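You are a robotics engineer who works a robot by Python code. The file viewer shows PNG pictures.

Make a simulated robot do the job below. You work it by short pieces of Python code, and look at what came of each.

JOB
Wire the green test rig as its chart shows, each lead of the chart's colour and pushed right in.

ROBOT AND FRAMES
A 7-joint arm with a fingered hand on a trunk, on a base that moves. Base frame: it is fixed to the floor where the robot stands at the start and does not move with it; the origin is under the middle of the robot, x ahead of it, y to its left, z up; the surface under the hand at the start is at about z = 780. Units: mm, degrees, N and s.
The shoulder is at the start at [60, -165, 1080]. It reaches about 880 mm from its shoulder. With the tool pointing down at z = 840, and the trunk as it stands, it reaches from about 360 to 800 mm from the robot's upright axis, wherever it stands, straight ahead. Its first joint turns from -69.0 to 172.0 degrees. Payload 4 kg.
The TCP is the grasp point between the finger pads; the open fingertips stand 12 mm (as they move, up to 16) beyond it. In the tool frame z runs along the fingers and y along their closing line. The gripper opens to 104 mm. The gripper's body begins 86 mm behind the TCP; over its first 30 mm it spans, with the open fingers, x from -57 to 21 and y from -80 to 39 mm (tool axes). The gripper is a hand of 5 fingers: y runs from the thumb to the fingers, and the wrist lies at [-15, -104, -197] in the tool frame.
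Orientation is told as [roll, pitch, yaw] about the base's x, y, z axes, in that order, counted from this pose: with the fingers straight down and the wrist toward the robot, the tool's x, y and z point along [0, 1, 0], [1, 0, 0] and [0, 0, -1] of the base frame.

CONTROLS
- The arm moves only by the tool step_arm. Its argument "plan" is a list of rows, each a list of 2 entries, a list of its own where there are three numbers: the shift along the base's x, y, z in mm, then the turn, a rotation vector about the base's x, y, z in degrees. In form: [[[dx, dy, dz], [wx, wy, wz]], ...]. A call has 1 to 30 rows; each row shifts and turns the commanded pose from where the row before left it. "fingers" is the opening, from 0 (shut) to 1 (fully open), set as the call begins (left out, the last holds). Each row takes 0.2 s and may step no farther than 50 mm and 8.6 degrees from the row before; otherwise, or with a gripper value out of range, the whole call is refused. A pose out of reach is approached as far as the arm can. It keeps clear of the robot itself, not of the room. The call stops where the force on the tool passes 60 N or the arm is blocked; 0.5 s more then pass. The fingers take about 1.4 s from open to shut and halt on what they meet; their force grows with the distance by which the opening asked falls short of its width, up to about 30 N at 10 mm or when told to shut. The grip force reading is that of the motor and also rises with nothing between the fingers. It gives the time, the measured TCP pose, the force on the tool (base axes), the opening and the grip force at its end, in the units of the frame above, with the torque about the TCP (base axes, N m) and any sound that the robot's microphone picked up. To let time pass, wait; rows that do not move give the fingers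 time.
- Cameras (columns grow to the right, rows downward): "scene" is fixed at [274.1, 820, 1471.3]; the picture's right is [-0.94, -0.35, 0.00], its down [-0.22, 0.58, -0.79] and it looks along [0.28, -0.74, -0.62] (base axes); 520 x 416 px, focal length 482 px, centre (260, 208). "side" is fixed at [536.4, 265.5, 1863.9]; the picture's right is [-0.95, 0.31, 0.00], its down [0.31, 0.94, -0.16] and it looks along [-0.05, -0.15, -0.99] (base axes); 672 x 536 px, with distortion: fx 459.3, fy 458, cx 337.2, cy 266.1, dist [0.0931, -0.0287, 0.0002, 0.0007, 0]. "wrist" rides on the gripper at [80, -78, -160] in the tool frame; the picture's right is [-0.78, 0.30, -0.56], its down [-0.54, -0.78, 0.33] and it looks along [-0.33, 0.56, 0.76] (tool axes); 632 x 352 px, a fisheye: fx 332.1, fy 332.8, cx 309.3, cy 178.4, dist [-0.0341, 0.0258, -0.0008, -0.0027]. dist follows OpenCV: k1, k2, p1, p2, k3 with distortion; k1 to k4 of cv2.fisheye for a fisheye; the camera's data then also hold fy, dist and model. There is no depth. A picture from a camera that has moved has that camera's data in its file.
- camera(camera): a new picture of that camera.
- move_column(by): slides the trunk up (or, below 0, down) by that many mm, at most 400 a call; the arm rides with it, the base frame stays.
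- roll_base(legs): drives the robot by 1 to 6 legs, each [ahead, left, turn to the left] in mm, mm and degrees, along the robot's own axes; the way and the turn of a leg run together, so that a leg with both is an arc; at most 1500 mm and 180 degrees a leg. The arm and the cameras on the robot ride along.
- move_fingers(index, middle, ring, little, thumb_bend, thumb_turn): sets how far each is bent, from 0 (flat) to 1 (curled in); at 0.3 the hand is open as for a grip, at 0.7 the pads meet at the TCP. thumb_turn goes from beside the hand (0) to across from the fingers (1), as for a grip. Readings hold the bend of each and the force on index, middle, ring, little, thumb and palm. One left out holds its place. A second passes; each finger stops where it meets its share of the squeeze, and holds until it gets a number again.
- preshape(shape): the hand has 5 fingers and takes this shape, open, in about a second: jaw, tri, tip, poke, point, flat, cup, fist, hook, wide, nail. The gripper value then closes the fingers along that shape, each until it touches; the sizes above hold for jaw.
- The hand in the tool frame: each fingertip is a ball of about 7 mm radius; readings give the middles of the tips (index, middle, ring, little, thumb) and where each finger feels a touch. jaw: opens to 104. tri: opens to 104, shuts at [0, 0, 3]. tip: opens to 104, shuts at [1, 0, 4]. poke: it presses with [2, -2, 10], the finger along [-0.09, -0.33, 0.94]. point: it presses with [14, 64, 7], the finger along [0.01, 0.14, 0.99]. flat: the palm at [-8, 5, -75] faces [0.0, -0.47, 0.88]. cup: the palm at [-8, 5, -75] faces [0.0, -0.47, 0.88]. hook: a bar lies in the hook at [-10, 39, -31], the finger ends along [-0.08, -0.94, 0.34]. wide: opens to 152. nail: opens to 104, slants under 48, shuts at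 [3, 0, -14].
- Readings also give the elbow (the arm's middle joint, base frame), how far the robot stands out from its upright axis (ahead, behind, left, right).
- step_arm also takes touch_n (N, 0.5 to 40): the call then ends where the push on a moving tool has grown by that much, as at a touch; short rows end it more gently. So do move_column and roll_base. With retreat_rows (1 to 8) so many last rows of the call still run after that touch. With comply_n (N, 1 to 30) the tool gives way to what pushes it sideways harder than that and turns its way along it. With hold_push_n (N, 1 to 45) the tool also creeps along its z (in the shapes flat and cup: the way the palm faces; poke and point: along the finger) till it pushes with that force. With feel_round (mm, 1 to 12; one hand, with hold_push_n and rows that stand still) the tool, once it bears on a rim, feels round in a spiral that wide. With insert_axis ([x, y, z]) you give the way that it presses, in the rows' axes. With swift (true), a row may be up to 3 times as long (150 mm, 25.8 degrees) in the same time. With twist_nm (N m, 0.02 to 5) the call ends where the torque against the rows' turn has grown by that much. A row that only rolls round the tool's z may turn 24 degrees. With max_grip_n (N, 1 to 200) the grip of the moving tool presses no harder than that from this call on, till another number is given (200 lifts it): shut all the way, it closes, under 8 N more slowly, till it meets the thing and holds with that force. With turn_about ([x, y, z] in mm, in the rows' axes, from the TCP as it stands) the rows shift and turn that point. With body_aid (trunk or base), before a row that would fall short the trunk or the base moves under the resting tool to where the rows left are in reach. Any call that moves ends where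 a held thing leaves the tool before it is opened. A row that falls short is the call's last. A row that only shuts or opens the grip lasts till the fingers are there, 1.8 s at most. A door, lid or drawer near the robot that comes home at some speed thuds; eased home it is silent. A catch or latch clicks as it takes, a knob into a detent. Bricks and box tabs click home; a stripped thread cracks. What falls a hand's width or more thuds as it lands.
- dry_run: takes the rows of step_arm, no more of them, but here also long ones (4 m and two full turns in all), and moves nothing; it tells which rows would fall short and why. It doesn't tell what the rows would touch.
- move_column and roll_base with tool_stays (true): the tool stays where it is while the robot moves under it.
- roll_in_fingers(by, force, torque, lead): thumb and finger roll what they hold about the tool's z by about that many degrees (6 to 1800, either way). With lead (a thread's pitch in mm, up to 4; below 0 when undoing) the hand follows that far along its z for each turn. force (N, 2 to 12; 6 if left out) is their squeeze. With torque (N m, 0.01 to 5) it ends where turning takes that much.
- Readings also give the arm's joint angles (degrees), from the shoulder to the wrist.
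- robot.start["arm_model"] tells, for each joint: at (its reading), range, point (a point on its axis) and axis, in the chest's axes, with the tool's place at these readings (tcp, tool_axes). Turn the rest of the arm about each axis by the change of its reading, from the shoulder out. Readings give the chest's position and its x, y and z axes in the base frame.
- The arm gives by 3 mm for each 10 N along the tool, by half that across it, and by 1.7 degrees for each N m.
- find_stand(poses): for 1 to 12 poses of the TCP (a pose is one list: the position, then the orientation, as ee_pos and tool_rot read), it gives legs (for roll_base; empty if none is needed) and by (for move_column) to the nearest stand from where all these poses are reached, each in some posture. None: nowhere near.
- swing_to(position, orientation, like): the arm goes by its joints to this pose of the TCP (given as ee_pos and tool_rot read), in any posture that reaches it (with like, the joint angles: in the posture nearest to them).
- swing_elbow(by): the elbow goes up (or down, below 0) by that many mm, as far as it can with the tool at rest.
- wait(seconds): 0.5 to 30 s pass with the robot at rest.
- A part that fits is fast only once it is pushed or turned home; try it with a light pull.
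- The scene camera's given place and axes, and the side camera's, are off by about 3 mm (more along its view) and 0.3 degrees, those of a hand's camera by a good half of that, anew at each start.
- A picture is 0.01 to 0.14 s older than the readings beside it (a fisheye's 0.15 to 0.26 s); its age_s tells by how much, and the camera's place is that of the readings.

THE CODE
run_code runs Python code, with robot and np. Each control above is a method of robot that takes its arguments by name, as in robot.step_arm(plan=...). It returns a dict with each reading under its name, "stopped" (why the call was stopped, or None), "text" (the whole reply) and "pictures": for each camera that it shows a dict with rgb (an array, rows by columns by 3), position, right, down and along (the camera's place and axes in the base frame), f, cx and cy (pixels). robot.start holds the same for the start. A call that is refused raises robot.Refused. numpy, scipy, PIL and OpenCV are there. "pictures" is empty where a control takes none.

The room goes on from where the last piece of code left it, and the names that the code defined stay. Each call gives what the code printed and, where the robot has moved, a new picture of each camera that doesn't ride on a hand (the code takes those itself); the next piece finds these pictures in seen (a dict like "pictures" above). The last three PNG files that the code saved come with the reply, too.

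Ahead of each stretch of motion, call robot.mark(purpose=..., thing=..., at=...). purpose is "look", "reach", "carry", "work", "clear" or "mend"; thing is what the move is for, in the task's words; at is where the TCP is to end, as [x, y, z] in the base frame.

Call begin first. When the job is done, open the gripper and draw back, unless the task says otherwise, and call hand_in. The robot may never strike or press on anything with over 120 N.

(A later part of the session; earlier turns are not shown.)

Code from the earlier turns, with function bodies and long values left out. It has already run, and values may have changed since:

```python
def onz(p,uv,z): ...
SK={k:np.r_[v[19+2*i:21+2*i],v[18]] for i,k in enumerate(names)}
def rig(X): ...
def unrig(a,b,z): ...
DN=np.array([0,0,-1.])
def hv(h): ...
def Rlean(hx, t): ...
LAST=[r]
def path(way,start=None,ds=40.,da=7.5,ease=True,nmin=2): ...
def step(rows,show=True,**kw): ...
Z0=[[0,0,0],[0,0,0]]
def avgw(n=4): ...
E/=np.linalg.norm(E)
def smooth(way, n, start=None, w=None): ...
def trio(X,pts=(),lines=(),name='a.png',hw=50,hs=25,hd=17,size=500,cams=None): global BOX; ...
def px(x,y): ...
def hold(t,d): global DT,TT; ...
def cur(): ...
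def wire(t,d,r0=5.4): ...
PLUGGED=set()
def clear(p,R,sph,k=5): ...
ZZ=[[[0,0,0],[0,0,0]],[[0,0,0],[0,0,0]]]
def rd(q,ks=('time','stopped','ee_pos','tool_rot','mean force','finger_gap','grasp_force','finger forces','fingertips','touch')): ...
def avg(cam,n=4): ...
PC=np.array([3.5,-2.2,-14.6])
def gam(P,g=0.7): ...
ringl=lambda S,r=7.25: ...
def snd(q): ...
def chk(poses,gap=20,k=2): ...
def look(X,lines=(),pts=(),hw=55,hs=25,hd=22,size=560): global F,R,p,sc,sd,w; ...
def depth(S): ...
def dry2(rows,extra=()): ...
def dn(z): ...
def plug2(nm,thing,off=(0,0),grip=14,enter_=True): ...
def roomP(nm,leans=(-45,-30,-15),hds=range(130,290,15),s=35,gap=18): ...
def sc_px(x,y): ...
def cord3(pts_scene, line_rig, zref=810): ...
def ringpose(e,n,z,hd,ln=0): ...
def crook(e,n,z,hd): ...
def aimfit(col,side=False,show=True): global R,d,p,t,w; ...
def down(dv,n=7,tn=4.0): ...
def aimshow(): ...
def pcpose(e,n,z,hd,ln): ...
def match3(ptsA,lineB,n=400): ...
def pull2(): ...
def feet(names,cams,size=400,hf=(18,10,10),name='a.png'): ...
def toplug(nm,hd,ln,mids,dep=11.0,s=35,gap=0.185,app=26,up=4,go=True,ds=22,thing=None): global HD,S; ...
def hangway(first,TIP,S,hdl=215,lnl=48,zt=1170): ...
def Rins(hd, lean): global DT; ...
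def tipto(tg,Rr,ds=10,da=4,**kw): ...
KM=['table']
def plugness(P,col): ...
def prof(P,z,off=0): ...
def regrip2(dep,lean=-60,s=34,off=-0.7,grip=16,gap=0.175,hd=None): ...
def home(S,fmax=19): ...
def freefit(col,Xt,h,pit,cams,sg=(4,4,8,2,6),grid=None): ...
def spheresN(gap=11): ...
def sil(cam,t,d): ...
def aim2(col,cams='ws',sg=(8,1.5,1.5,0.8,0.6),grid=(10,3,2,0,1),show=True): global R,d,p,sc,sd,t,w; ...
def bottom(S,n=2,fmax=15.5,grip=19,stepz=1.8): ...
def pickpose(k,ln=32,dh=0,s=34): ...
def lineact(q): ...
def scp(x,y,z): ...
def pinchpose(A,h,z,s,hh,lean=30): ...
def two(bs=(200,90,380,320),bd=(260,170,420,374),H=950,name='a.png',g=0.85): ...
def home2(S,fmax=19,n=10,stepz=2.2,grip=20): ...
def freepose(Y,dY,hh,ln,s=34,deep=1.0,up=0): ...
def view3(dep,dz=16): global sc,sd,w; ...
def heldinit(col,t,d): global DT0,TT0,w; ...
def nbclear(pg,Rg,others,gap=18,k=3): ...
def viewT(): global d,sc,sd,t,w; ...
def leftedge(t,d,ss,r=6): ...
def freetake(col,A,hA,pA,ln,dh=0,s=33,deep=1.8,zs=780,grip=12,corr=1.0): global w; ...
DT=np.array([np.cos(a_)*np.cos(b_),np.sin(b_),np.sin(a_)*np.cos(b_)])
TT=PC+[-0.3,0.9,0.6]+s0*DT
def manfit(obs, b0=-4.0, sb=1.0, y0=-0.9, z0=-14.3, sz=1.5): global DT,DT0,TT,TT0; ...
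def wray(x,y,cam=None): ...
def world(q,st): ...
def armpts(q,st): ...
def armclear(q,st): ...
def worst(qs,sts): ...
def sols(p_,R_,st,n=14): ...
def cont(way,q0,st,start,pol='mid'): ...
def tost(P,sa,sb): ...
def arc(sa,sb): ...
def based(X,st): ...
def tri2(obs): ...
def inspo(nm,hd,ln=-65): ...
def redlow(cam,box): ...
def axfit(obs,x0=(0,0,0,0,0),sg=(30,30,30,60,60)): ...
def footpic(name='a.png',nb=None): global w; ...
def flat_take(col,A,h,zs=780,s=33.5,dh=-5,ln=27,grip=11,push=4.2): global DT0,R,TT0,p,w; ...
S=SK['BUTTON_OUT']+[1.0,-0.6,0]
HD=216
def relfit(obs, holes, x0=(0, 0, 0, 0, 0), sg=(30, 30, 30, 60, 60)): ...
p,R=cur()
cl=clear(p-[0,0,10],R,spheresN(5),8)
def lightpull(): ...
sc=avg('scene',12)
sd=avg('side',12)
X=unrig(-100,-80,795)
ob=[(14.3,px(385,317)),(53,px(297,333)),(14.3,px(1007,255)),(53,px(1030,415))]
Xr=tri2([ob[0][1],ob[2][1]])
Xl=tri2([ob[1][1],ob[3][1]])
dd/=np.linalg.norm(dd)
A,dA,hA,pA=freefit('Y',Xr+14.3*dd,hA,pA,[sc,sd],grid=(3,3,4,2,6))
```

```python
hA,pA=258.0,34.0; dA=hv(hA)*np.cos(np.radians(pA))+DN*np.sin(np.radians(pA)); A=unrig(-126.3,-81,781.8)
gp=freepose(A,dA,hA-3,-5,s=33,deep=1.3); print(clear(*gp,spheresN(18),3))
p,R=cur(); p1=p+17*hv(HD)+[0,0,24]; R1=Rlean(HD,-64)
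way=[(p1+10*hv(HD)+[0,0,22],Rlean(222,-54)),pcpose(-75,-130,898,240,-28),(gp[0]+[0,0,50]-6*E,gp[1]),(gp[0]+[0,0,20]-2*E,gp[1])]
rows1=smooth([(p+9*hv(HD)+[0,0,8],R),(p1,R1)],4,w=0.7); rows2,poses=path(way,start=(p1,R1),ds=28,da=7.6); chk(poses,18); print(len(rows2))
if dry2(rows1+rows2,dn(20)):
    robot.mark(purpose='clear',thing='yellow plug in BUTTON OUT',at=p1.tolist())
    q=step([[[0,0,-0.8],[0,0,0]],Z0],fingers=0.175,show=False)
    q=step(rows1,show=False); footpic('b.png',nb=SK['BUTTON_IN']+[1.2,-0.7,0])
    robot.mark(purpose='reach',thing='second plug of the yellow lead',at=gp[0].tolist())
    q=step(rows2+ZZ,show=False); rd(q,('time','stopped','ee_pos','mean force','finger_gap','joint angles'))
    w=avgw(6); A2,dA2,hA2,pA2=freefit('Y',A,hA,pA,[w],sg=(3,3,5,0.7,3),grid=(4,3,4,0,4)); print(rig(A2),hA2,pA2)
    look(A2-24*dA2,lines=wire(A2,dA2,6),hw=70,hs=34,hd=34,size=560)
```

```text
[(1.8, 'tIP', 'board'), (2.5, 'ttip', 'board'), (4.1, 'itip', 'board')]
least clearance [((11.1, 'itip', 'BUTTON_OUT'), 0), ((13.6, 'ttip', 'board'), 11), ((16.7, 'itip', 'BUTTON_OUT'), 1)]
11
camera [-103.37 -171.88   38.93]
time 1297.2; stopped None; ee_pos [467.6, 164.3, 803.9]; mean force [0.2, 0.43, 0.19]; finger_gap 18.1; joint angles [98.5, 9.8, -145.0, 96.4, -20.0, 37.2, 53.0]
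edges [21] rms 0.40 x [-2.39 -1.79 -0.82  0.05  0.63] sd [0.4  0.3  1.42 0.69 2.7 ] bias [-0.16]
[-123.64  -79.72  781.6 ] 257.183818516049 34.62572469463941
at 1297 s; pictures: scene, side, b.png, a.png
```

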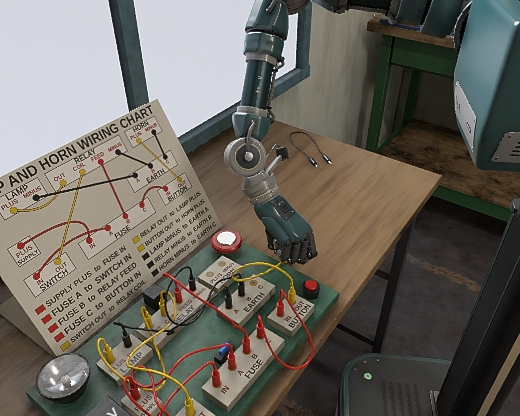

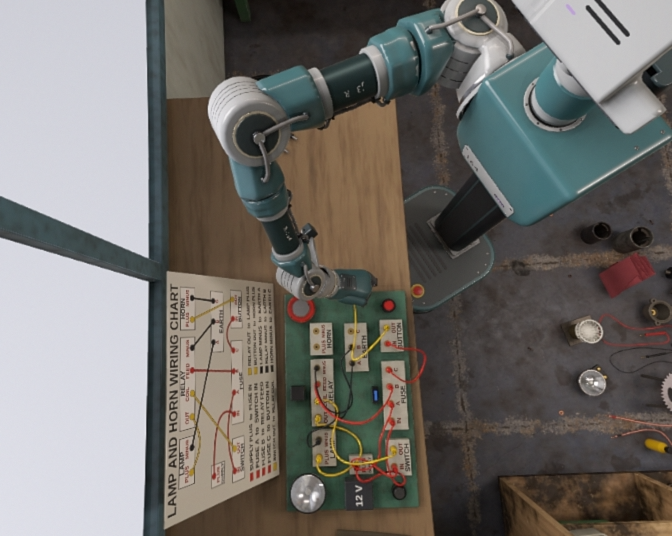

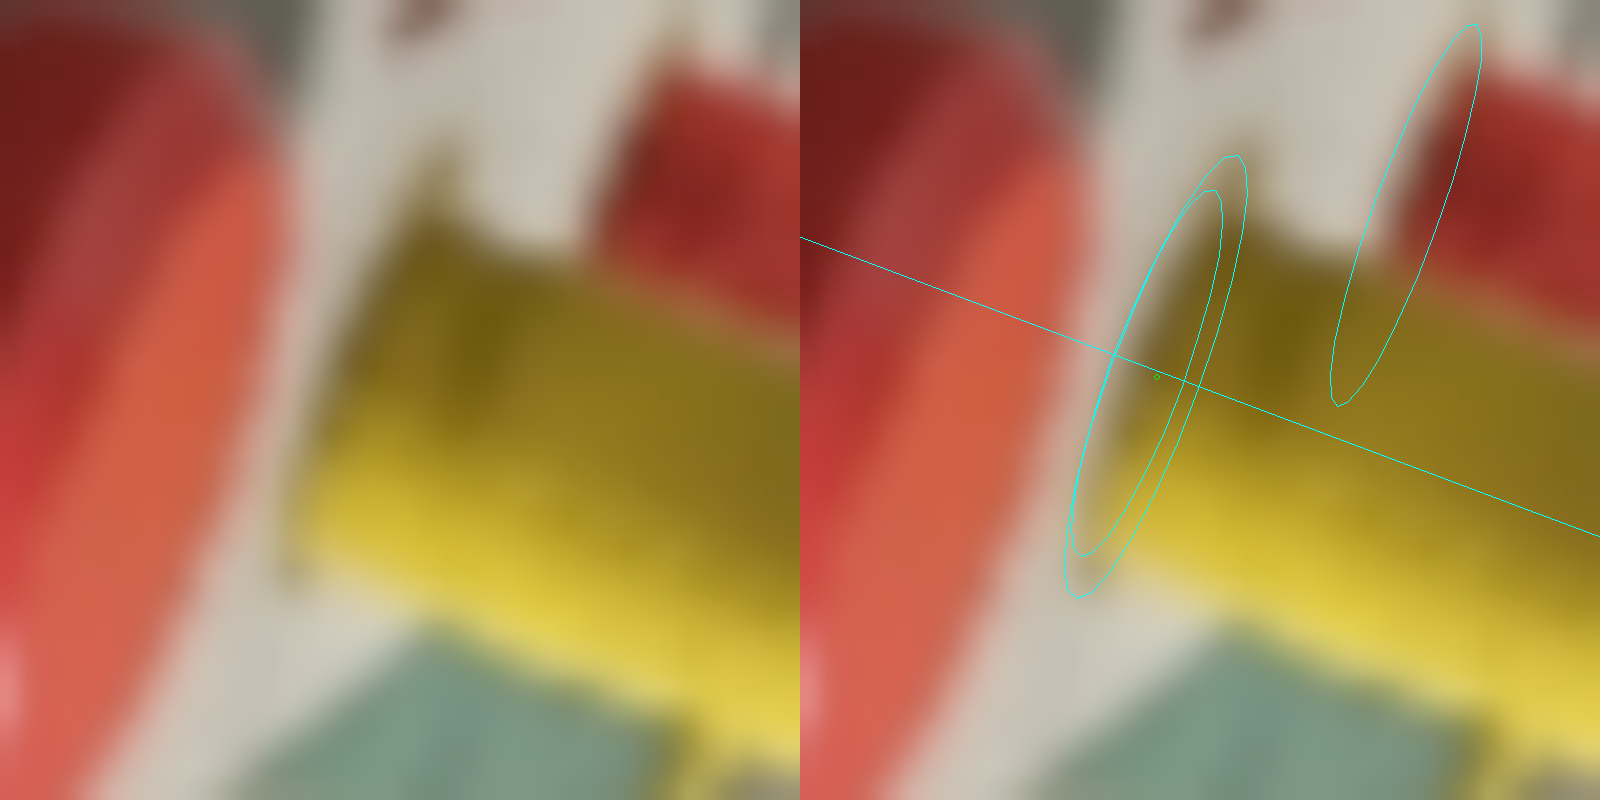

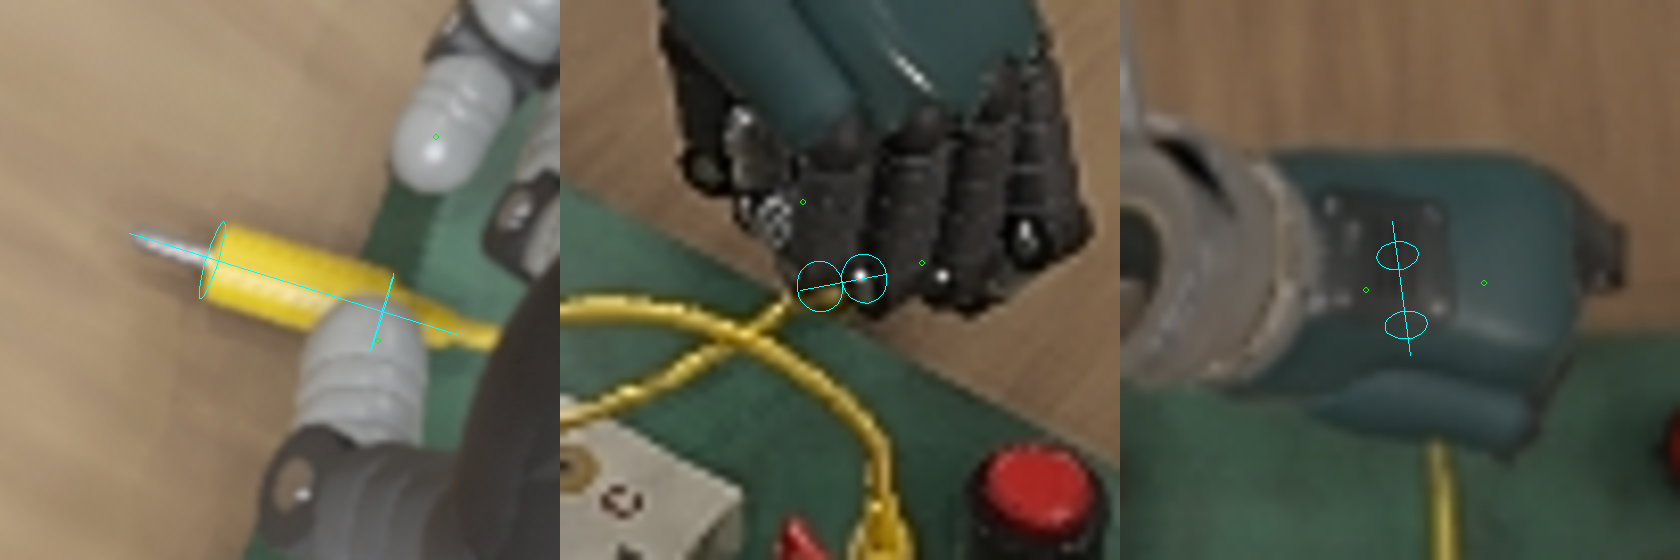

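```python
t,d=freetake('Y',A2,hA2,pA2,-5,dh=-4,s=32,deep=1.4,corr=0.3)
```

```text
[(1.0, 'tIP', 'board'), (1.1, 'ttip', 'board'), (1.4, 'iDIP', 'board'), (1.6, 'itip', 'board')]
stopped None; wrist_force [-0.5, -1.2, 1.7]; finger forces [0.0, 0.4, 0.1, 0.1, 1.0, 0.1]; touch [None, [-8.3, 1.2, -24.0], None, None, [-7.7, -39.2, -16.4]]
[19.2, 21.3]
edges [24] rms 0.62 x [ 3.26  0.78 -0.95  0.09 -2.84] sd [0.44 0.35 2.02 0.69 3.93] bias [-0.27]
[-127.51  -80.95  782.95] 256.2301415923153 31.790519794536646 plug point - PC in tool [3.57 0.69 0.17]
mean force [-0.22, -1.11, 0.58]; finger_gap 6.5; grasp_force 5.1; finger forces [5.5, 0.0, 0.1, 0.0, 6.2, 0.0]; fingertips [[4.2, 9.0, -14.3], [-8.8, -3.2, -53.1], [-24.8, -6.7, -61.4], [-35.7, -7.6, -65.8], [2.4, -12.9, -15.8]]; touch [[4.1, 4.1, -14.7], None, None, None, [3.8, -8.1, -14.7]]
edges [25] rms 0.53 x [ 2.13 -2.11  0.08  0.32 -0.35] sd [4.11 1.92 0.18 0.79 0.37] bias [-0.31]
held: TT [34.13 -4.46  2.86] a 29.2 b -4.4
s 35.3
at 1300 s; pictures: scene, side, a.png
```

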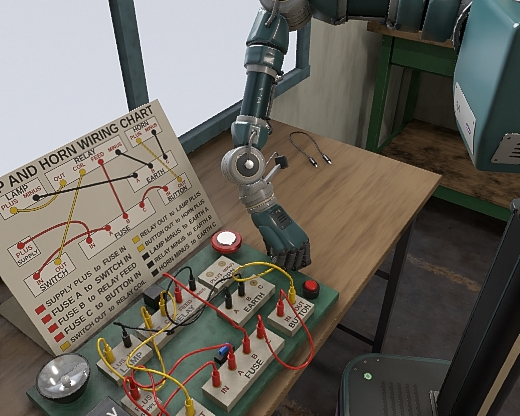

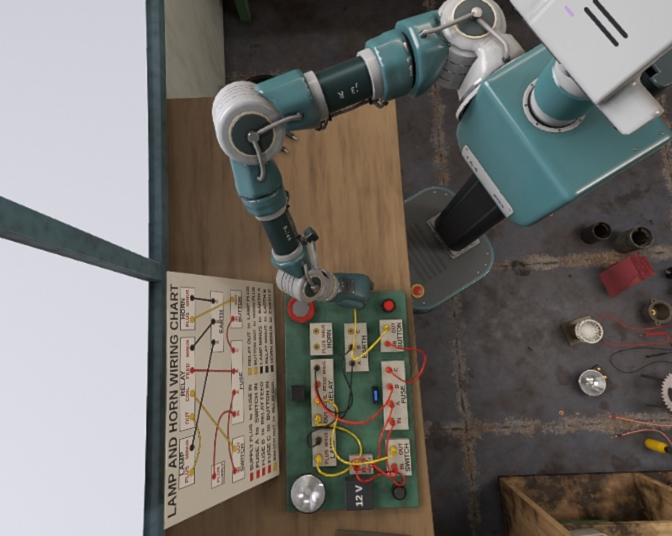

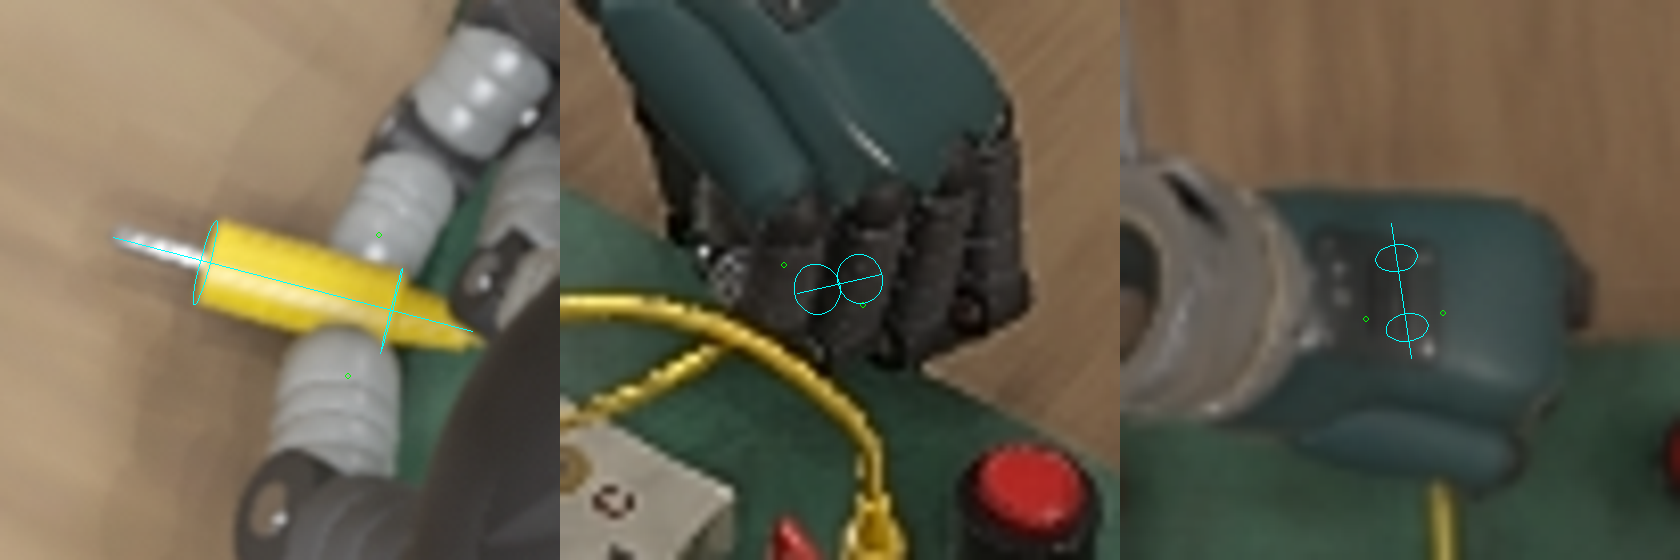

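```python
p,R=cur(); S=SK['HORN_PLUS'].copy(); HD=221; Ri=Rins(HD,-62); ph=S+[0,0,12]-Ri@TT
way=[(p+[0,0,25]-4*E,R),pcpose(-98,-68,915,250,-6),pcpose(-42,-35,992,238,-20),pcpose(40,-12,985,226,-44),(ph+[0,0,55]+6*E,Rins(HD,-58)),(ph,Ri)]
rows=smooth(way,22,w=0.85); poses=path(way)[1]; chk(poses[2:],7); print(len(rows))
if dry2(rows,dn(25)):
    robot.mark(purpose='carry',thing='yellow plug to HORN PLUS',at=ph.tolist())
    q=step(rows+ZZ,show=False); rd(q,('time','stopped','ee_pos','tool_rot','mean force','finger_gap','finger forces','touch','fingertips'))
    KM[0]='bright'; lat,al,sd_,al_=aim2('Y','wds',sg=(8,2,1.5,0.8,0.6),show=False)
    trio(t-18*d,lines=wire(t,d,6)+[ringl(S)],pts=[S],hw=60,hs=22,hd=16,size=660,cams=(gam(w,0.85),gam(sc,0.65),gam(sd,0.75)),name='b.png')
    trio(t-18*d,hw=60,hs=22,hd=16,size=660,cams=(gam(w,0.85),gam(sc,0.65),gam(sd,0.75)))
```

```text
least clearance [((28.0, 'iPIP', 'EARTH_B'), 13), ((33.8, 'itip', 'RELAY_MINUS'), 12), ((37.4, 'itip', 'board'), 0)]
22
time 1305.6; stopped None; ee_pos [596.0, 276.4, 863.1]; tool_rot [-62.0, -4.3, 128.5]; mean force [-0.2, 0.24, -0.3]; finger_gap 5.2; finger forces [7.2, 0.1, 0.1, 0.0, 7.1, 0.0]; touch [[4.0, 4.5, -13.6], None, None, None, [4.3, -8.3, -15.4]]; fingertips [[4.2, 7.6, -12.0], [-7.6, -1.9, -58.0], [-24.5, -4.0, -65.2], [-37.0, -6.1, -70.2], [2.4, -12.9, -15.8]]
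edges [25, 0, 3] rms 0.87 x [-3.89 -0.79  0.33 -0.18 -0.19] sd [2.55 1.26 0.22 0.63 0.3 ] bias [-0.08  0.    0.18]
held: TT [35.57 -5.16  0.68] a 25.3 b -5.2
ring seen: side 0.2 along 4.1 score 0.20 | tip-S [-1.78 -0.83 11.55] | side as seen -1.5, along by model -1.5 | tilt 3
at 1306 s; pictures: scene, side, b.png, a.png
```

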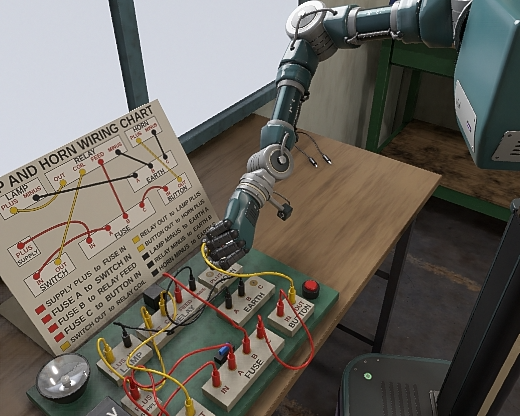

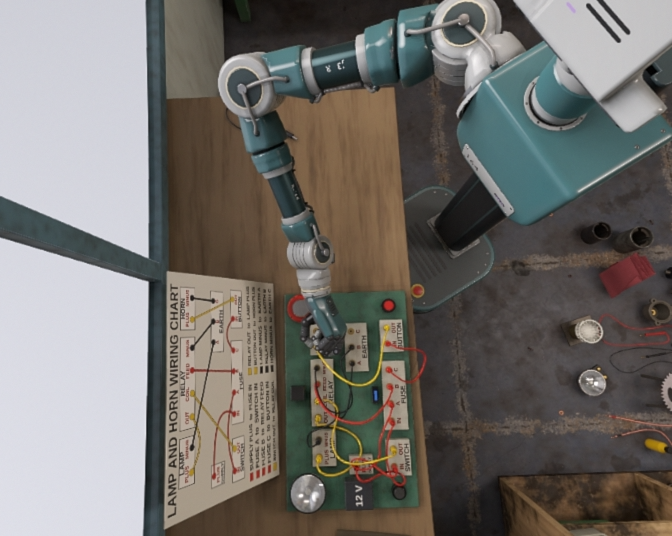

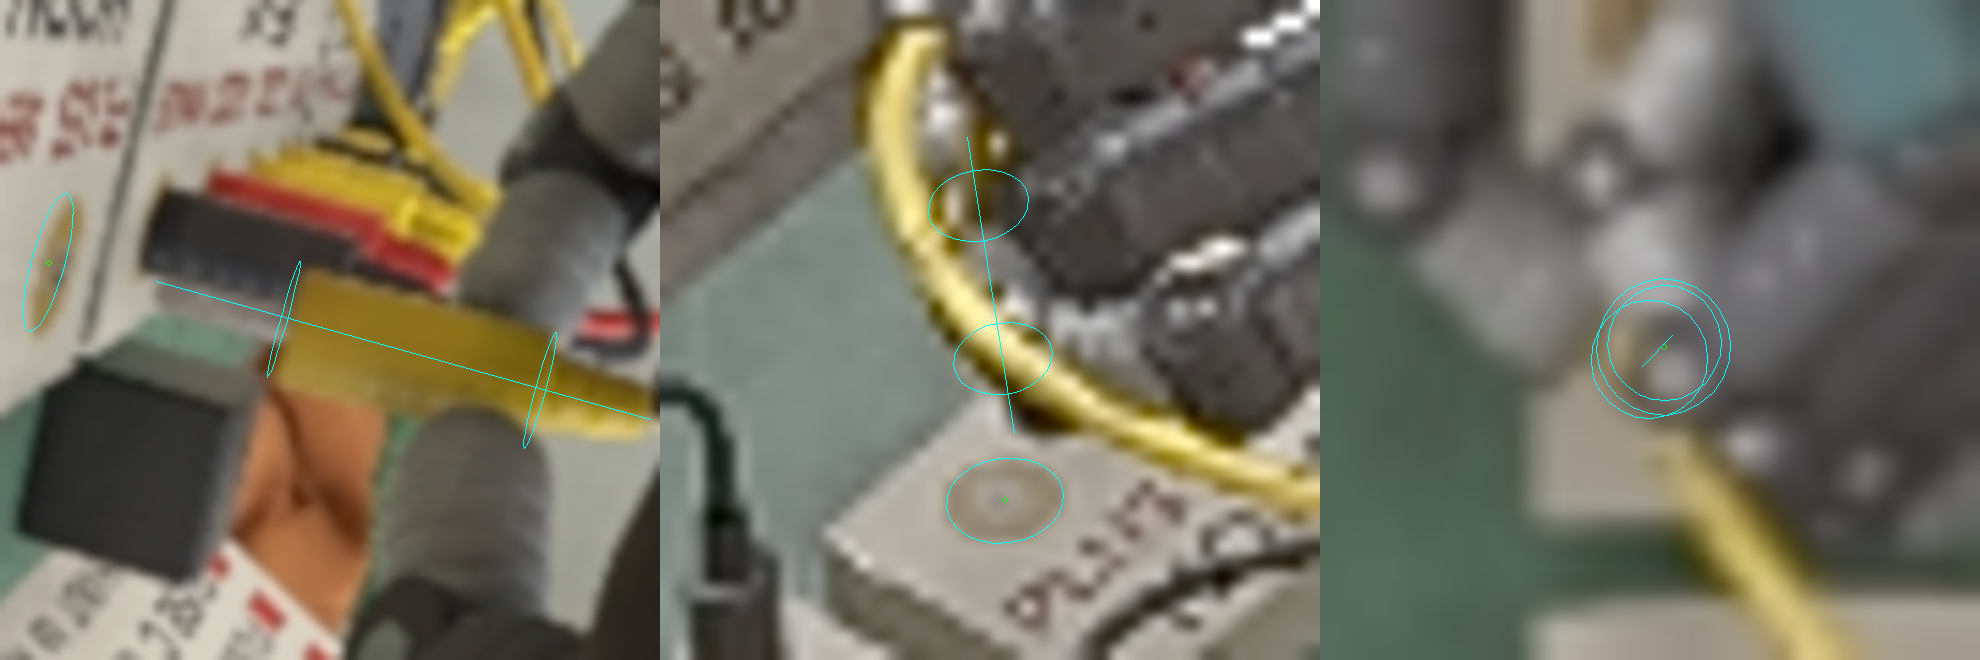

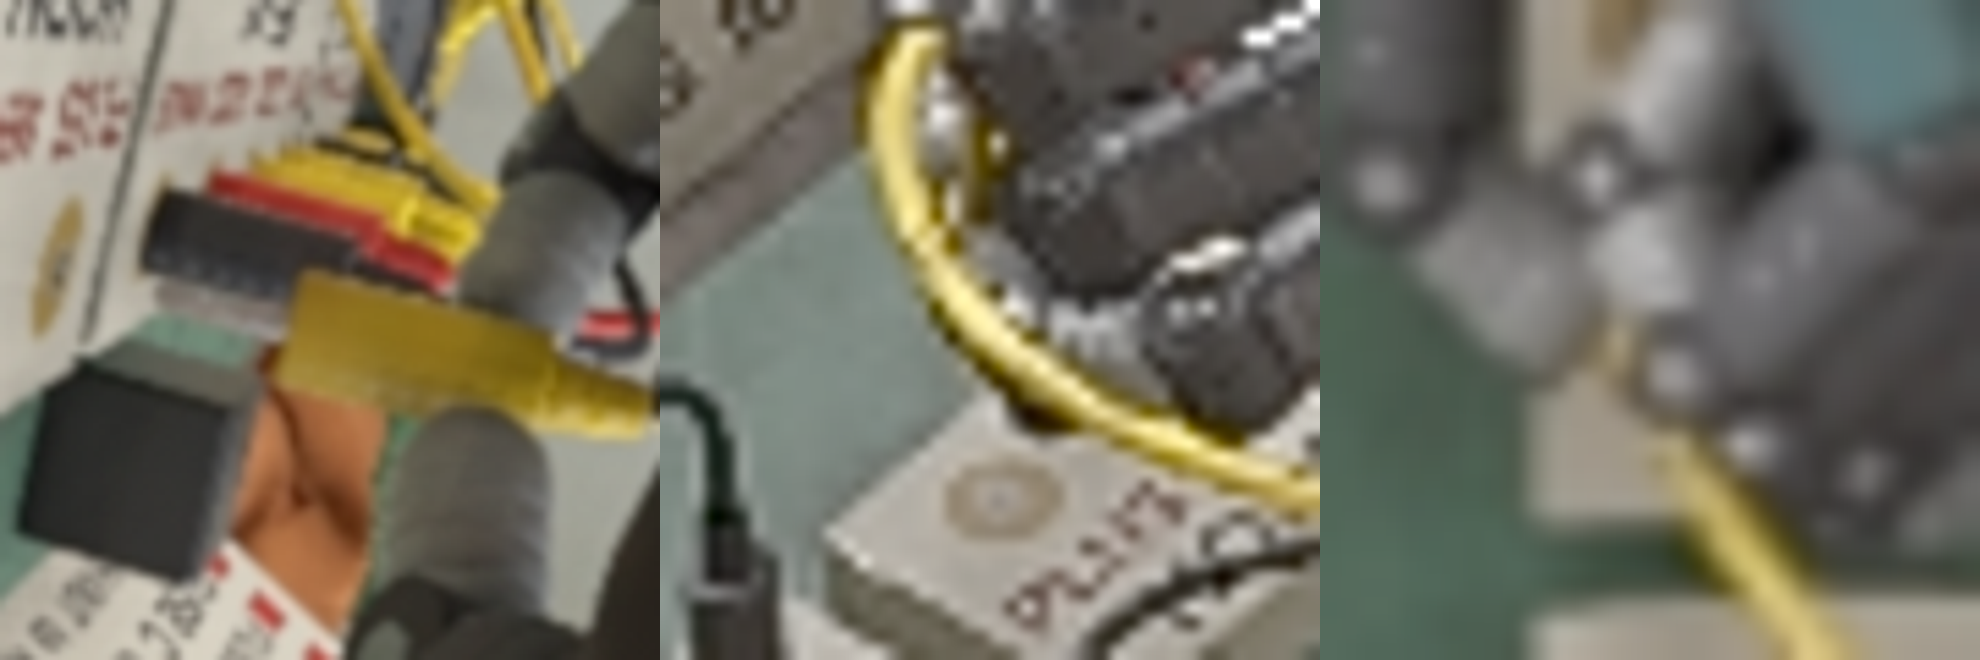

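```python
t,d=manfit([(0,152,292),(14.3,290,325),(41,548,392)],b0=-5.5,sb=1.0,y0=-2.2,z0=-14.6,sz=0.8)
c=w['position']; al=(S-c)*[1,1,0]; al/=np.linalg.norm(al); lat=np.cross(al,[0,0,1]); Sr=onz(w,np.array([px(55,268)[1]]),S[2])[0]; r_=(Sr-c)*[1,1,0]; r_/=np.linalg.norm(r_)
print('side as seen %.1f along %.1f; ring side %.1f'%((t-c)@np.cross(r_,[0,0,1]),(t-S)@al,(Sr-S)@lat),al)
Rr=Rins(HD,-65); q=tipto(S+(Sr-S)@lat*lat+[0,0,3.5],Rr,ds=4,da=2.5); rd(q,('stopped','mean force','finger_gap','finger forces','touch','fingertips'))
p,R=cur(); t=p+R@TT; d=R@DT; w=avgw(12); sc=avg('scene',14); sd=avg('side',8); print(t-S)
trio(S+[0,0,9],lines=wire(t,d,6)+[ringl(S)],pts=[S],hw=28,hs=17,hd=13,size=660,cams=(gam(w,0.85),gam(sc,0.65),gam(sd,0.75)),name='b.png')
trio(S+[0,0,9],hw=28,hs=17,hd=13,size=660,cams=(gam(w,0.85),gam(sc,0.65),gam(sd,0.75)))
```

```text
a 28.7 b -5.3 y -2.0 z -14.6 s 36.3 res [-0.  -0.4 -0.6  0.6  0.5 -0.1  0.2  0.4  0.1] tip-S [-0.02  0.43 11.03] tilt 1
side as seen -0.5 along 0.4; ring side 0.3 [ 0.45  0.89 -0.  ]
stopped None; mean force [-0.01, -0.07, -0.33]; finger_gap 5.2; finger forces [7.2, 0.0, 0.0, 0.0, 7.1, 0.0]; touch [[3.6, 4.5, -13.8], None, None, None, [3.5, -7.8, -14.2]]; fingertips [[4.2, 7.6, -12.0], [-7.6, -1.9, -58.0], [-24.5, -4.0, -65.2], [-37.0, -6.1, -70.2], [2.4, -12.9, -15.8]]
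[ 0.19 -1.23  3.68]
at 1307 s; pictures: scene, side, b.png, a.png
```

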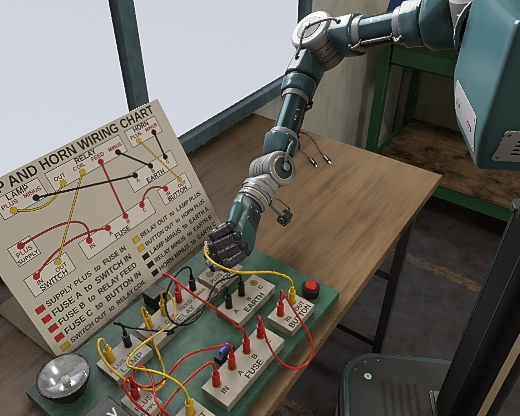

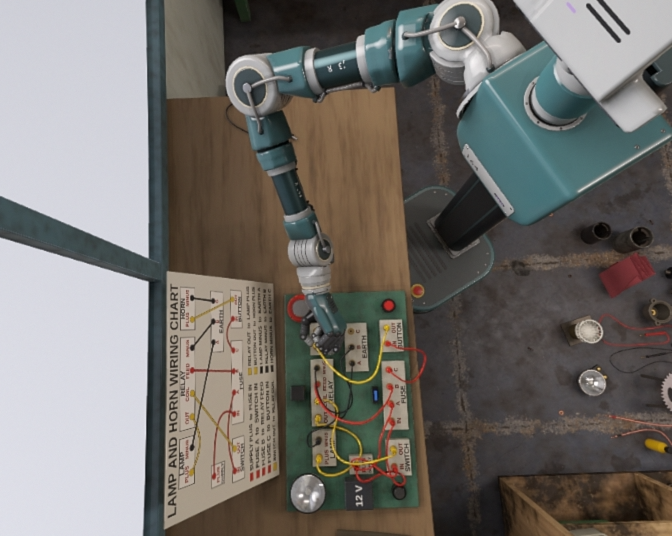

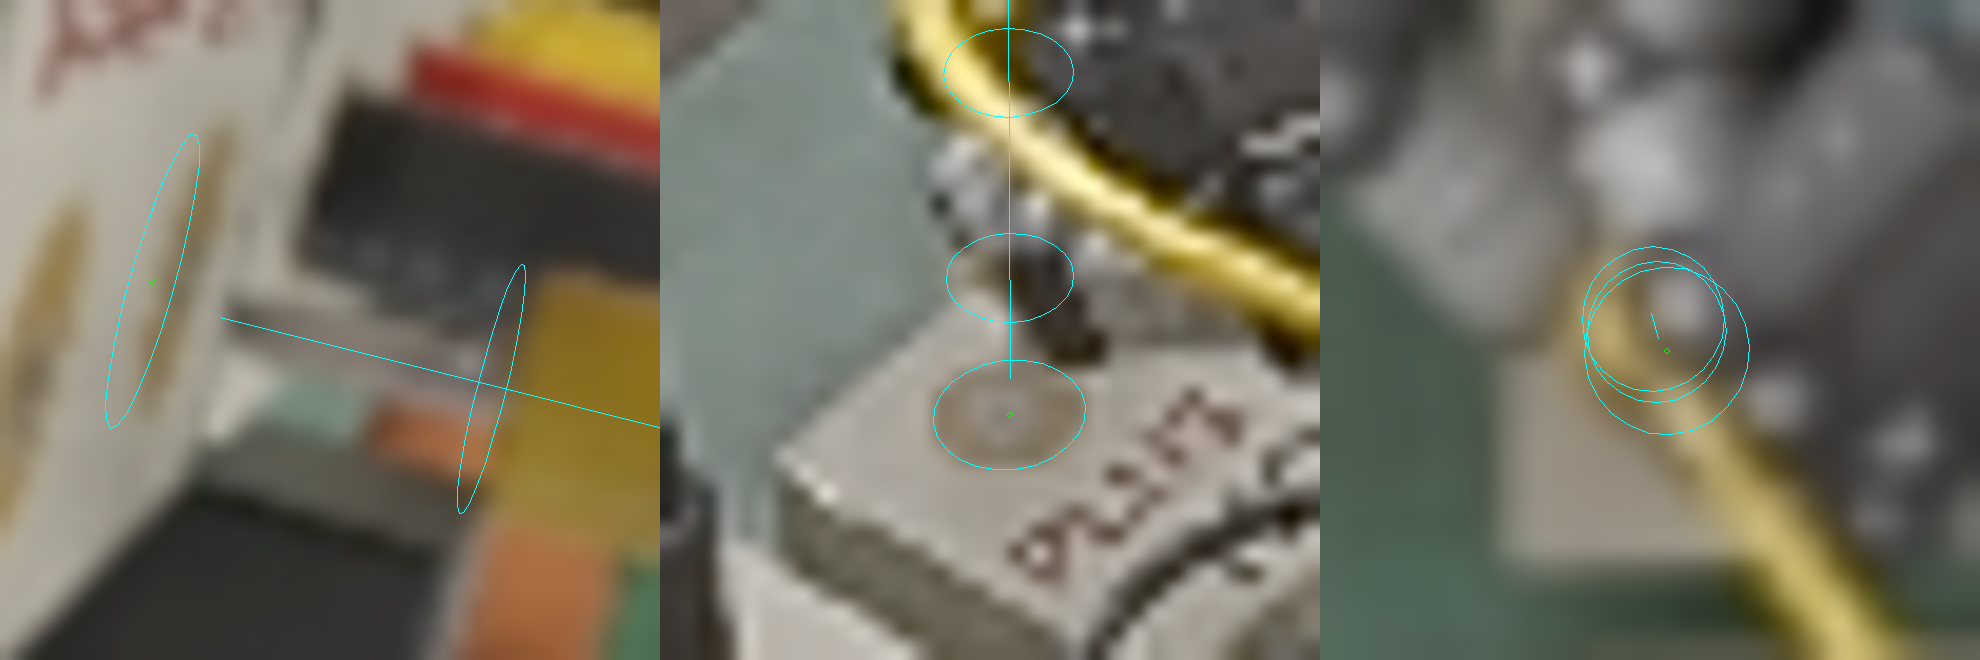

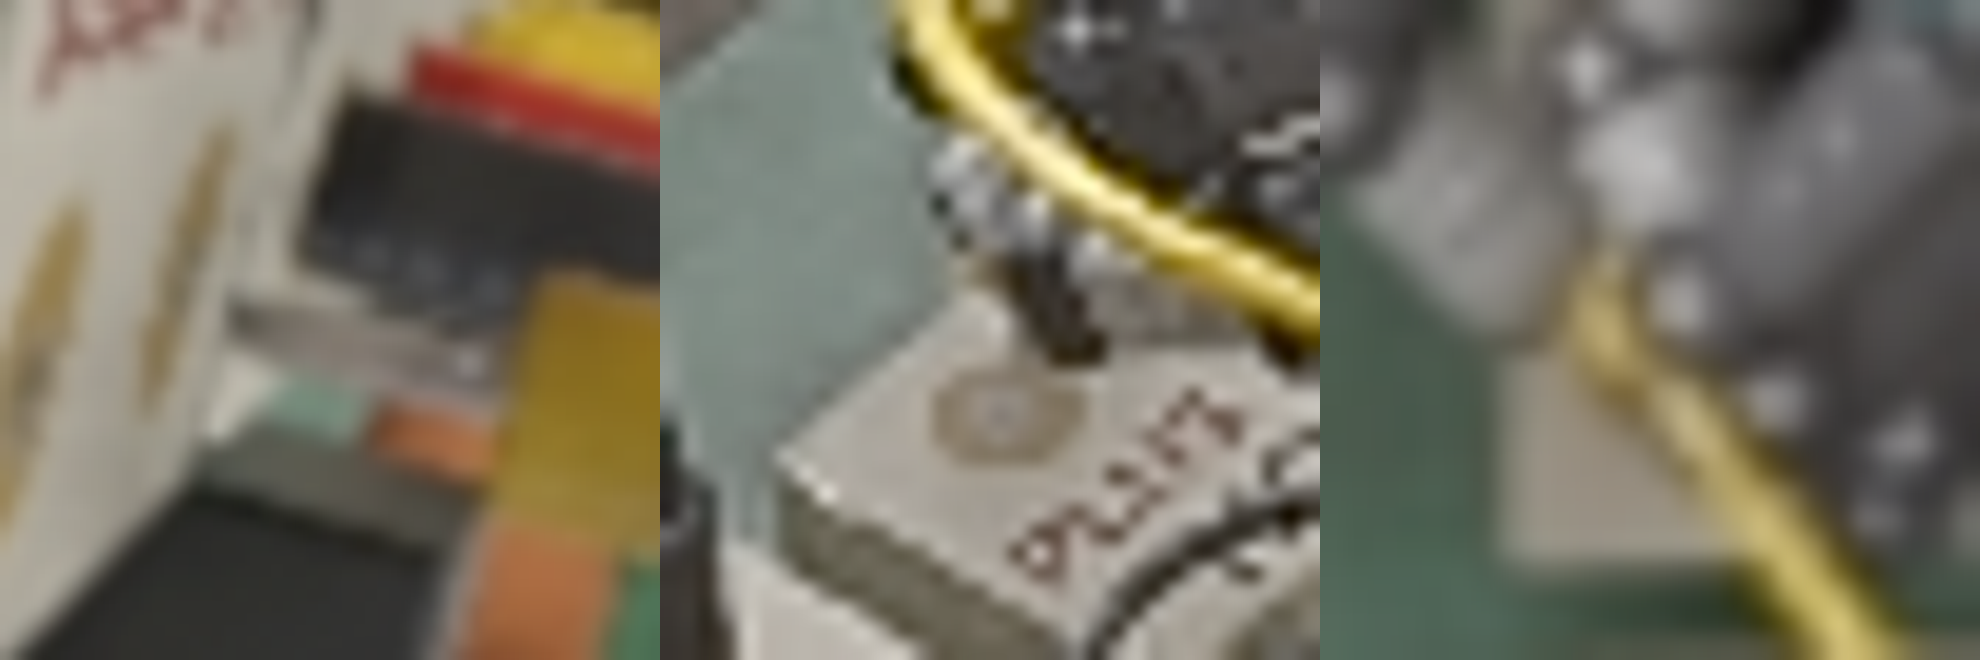

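```python
robot.mark(purpose='work',thing='yellow plug into HORN PLUS',at=(p+[0,3,-16]).tolist())
hold(S+[0.1,-3.4,2.6],-(p+R@np.array([3.9,-1.9,-14.4])-(S+[0.1,-3.4,2.6]))/np.linalg.norm(p+R@np.array([3.9,-1.9,-14.4])-(S+[0.1,-3.4,2.6]))); print(R@DT)
rows=[[[0,1.5,-0.2],[0,0,0]],[[-0.1,1.7,-0.4],[0,0,0]],Z0]+dn(1.0)*10
q=step(rows,touch_n=2.7,show=False); print(q['stopped']); rd(q,('wrist_force','wrist_torque','finger_gap','finger forces','touch')); print('depth',depth(S))
p,R=cur(); t=p+R@TT; d=R@DT; w=avgw(10); sc=avg('scene',14); sd=avg('side',8); print(t-S)
trio(S+[0,0,9],lines=wire(t,d,6)+[ringl(S)],pts=[S],hw=28,hs=17,hd=13,size=660,cams=(gam(w,0.85),gam(sc,0.65),gam(sd,0.75)))
```

```text
[ 0.05 -0.02 -1.  ]
stopped in row 13: the force on the tool changed by as much as was asked; the commanded pose now lies on the row's line, as far along as the tool got
wrist_force [-0.1, -0.1, 0.2]; wrist_torque [-0.01, -0.04, 0.0]; finger_gap 4.4; finger forces [8.6, 0.0, 0.0, 0.0, 8.9, 0.1]; touch [[3.4, 3.0, -14.3], None, None, None, [3.0, -8.3, -14.5]]
depth 5.655084202942362
[-0.3  -0.34 -5.66]
at 1310 s; pictures: scene, side, a.png
```

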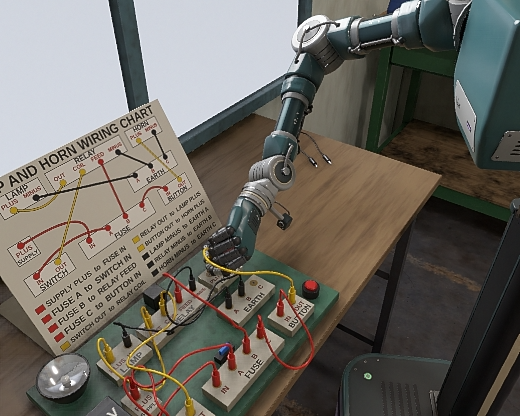

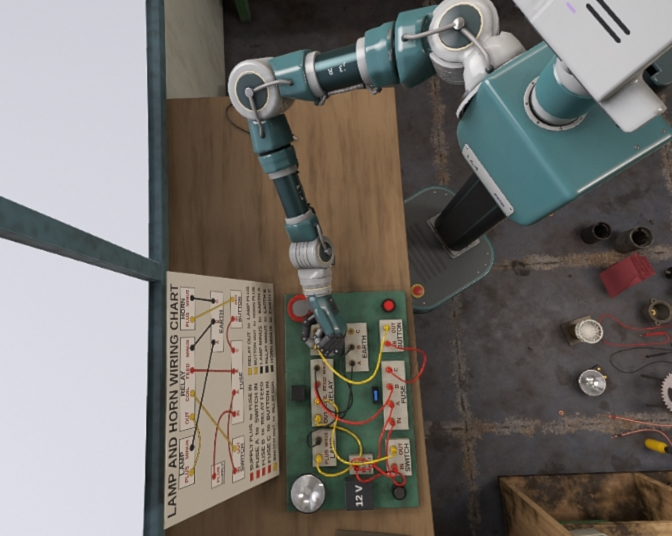

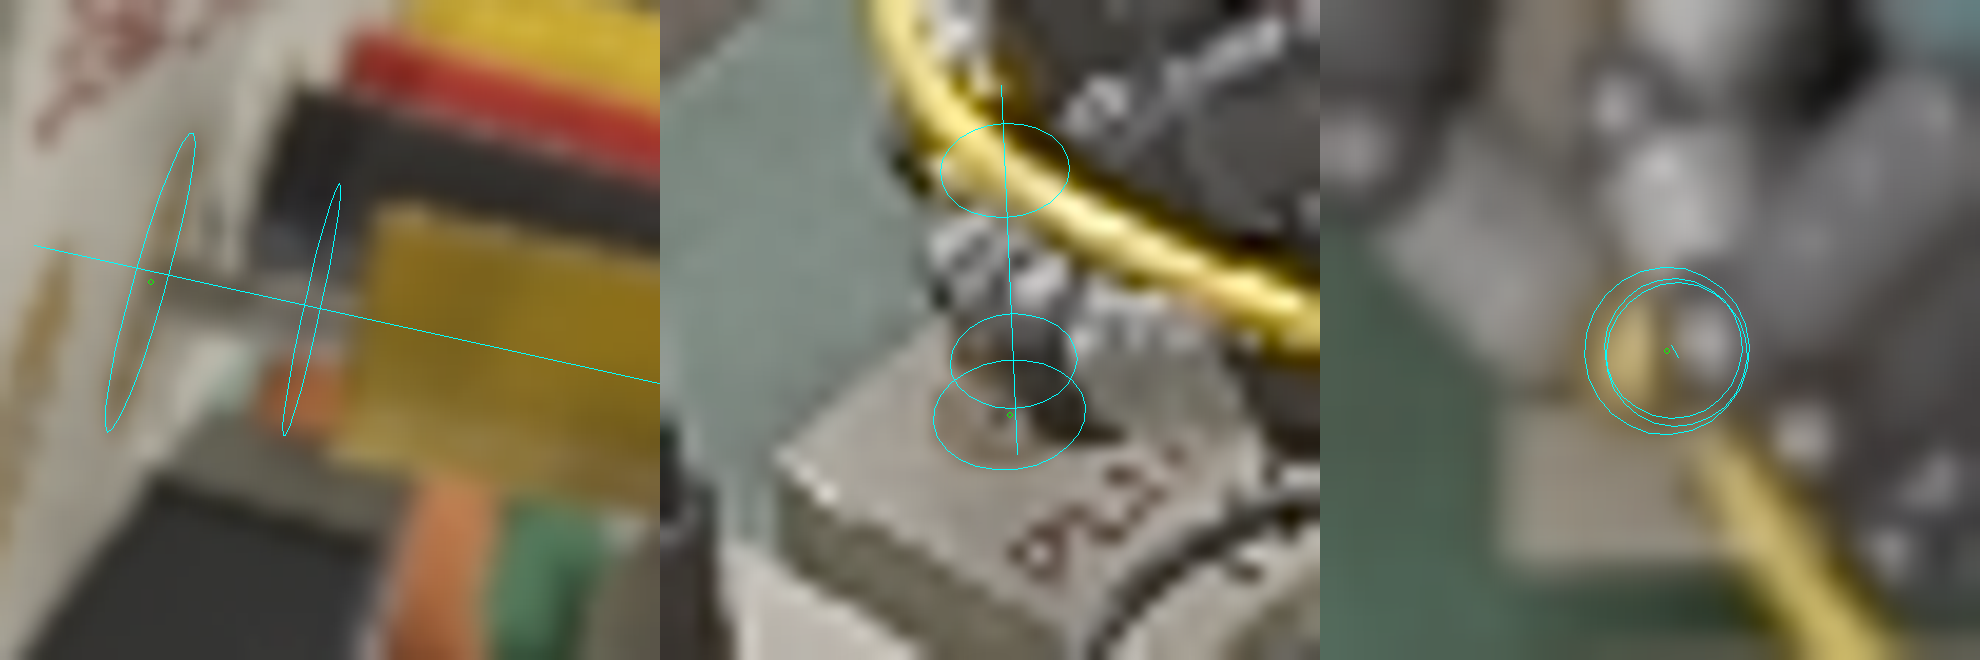

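```python
hold(S-[0,0,4.2],DN); print('PC-S',p+R@PC-S)
q=step([[[0.4,-0.2,-1.6],[0,0,0]]]+ZZ,show=False,max_grip_n=17); lineact(q)
r=home2(S,n=13); print(r); rd(LAST[0],('mean force','finger_gap','finger forces','touch'))
if r=='home': lightpull()
view3(13.4,14); footpic('b.png',nb=SK['HORN_MINUS'])
```

```text
PC-S [-1.96  0.29 31.48]
F [-0.19, 0.05, 2.11] gap 4.5 line near 4.0 index -13.2 | pinch near 1.0 index 2.2 up 31.1 | depth 5.5 []
F [-0.08, 1.1, 5.21] gap 4.8 line near 3.9 index 8.6 | pinch near 0.8 index 2.3 up 30.5 | depth 6.0 []
F [-0.39, 1.23, 8.32] gap 4.8 line near -3.5 index 1.5 | pinch near 2.4 index 1.5 up 28.2 | depth 8.1 []
F [0.52, 0.87, 7.25] gap 4.7 line near 6.4 index 9.9 | pinch near -0.5 index 1.9 up 28.0 | depth 8.9 []
F [0.24, 1.21, 9.38] gap 4.8 line near -0.7 index 6.1 | pinch near -1.4 index 2.8 up 26.2 | depth 10.4 []
F [0.39, 0.77, 11.98] gap 4.8 line near 1.8 index 1.4 | pinch near -0.6 index 2.3 up 25.2 | depth 11.3 []
F [0.79, 1.68, 14.08] gap 4.3 line near 4.9 index 3.9 | pinch near -0.1 index 2.1 up 24.7 | depth 12.1 []
F [0.79, 0.76, 14.99] gap 4.9 line near 1.4 index 5.0 | pinch near -0.4 index 2.0 up 24.2 | depth 13.7 []
F [0.88, -0.1, 15.11] gap 4.9 line near -0.8 index 3.8 | pinch near -1.7 index 2.4 up 23.9 | depth 14.3 []
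F [2.39, 0.92, 13.1] gap 3.7 line near -2.9 index 4.1 | pinch near -2.3 index 0.2 up 18.4 | depth 18.7 []
F [3.55, 2.26, 12.63] gap 3.3 line near 3.3 index 3.5 | pinch near -3.4 index 0.3 up 19.0 | depth 18.7 []
F [3.99, 2.97, 10.13] gap 2.7 line near -1.3 index 3.6 | pinch near -2.9 index 0.3 up 14.7 | depth 22.7 [('heard', 'snap')]
slip
mean force [3.99, 2.97, 10.13]; finger_gap 2.7; finger forces [16.0, 2.0, 0.0, 0.0, 15.6, 0.0]; touch [[4.4, 3.6, -15.7], [-12.1, 3.3, -31.1], None, None, [1.5, -4.9, -18.6]]
camera [ -76.09 -159.4    -0.18]
at 1319 s; pictures: scene, side, a.png, b.png
```

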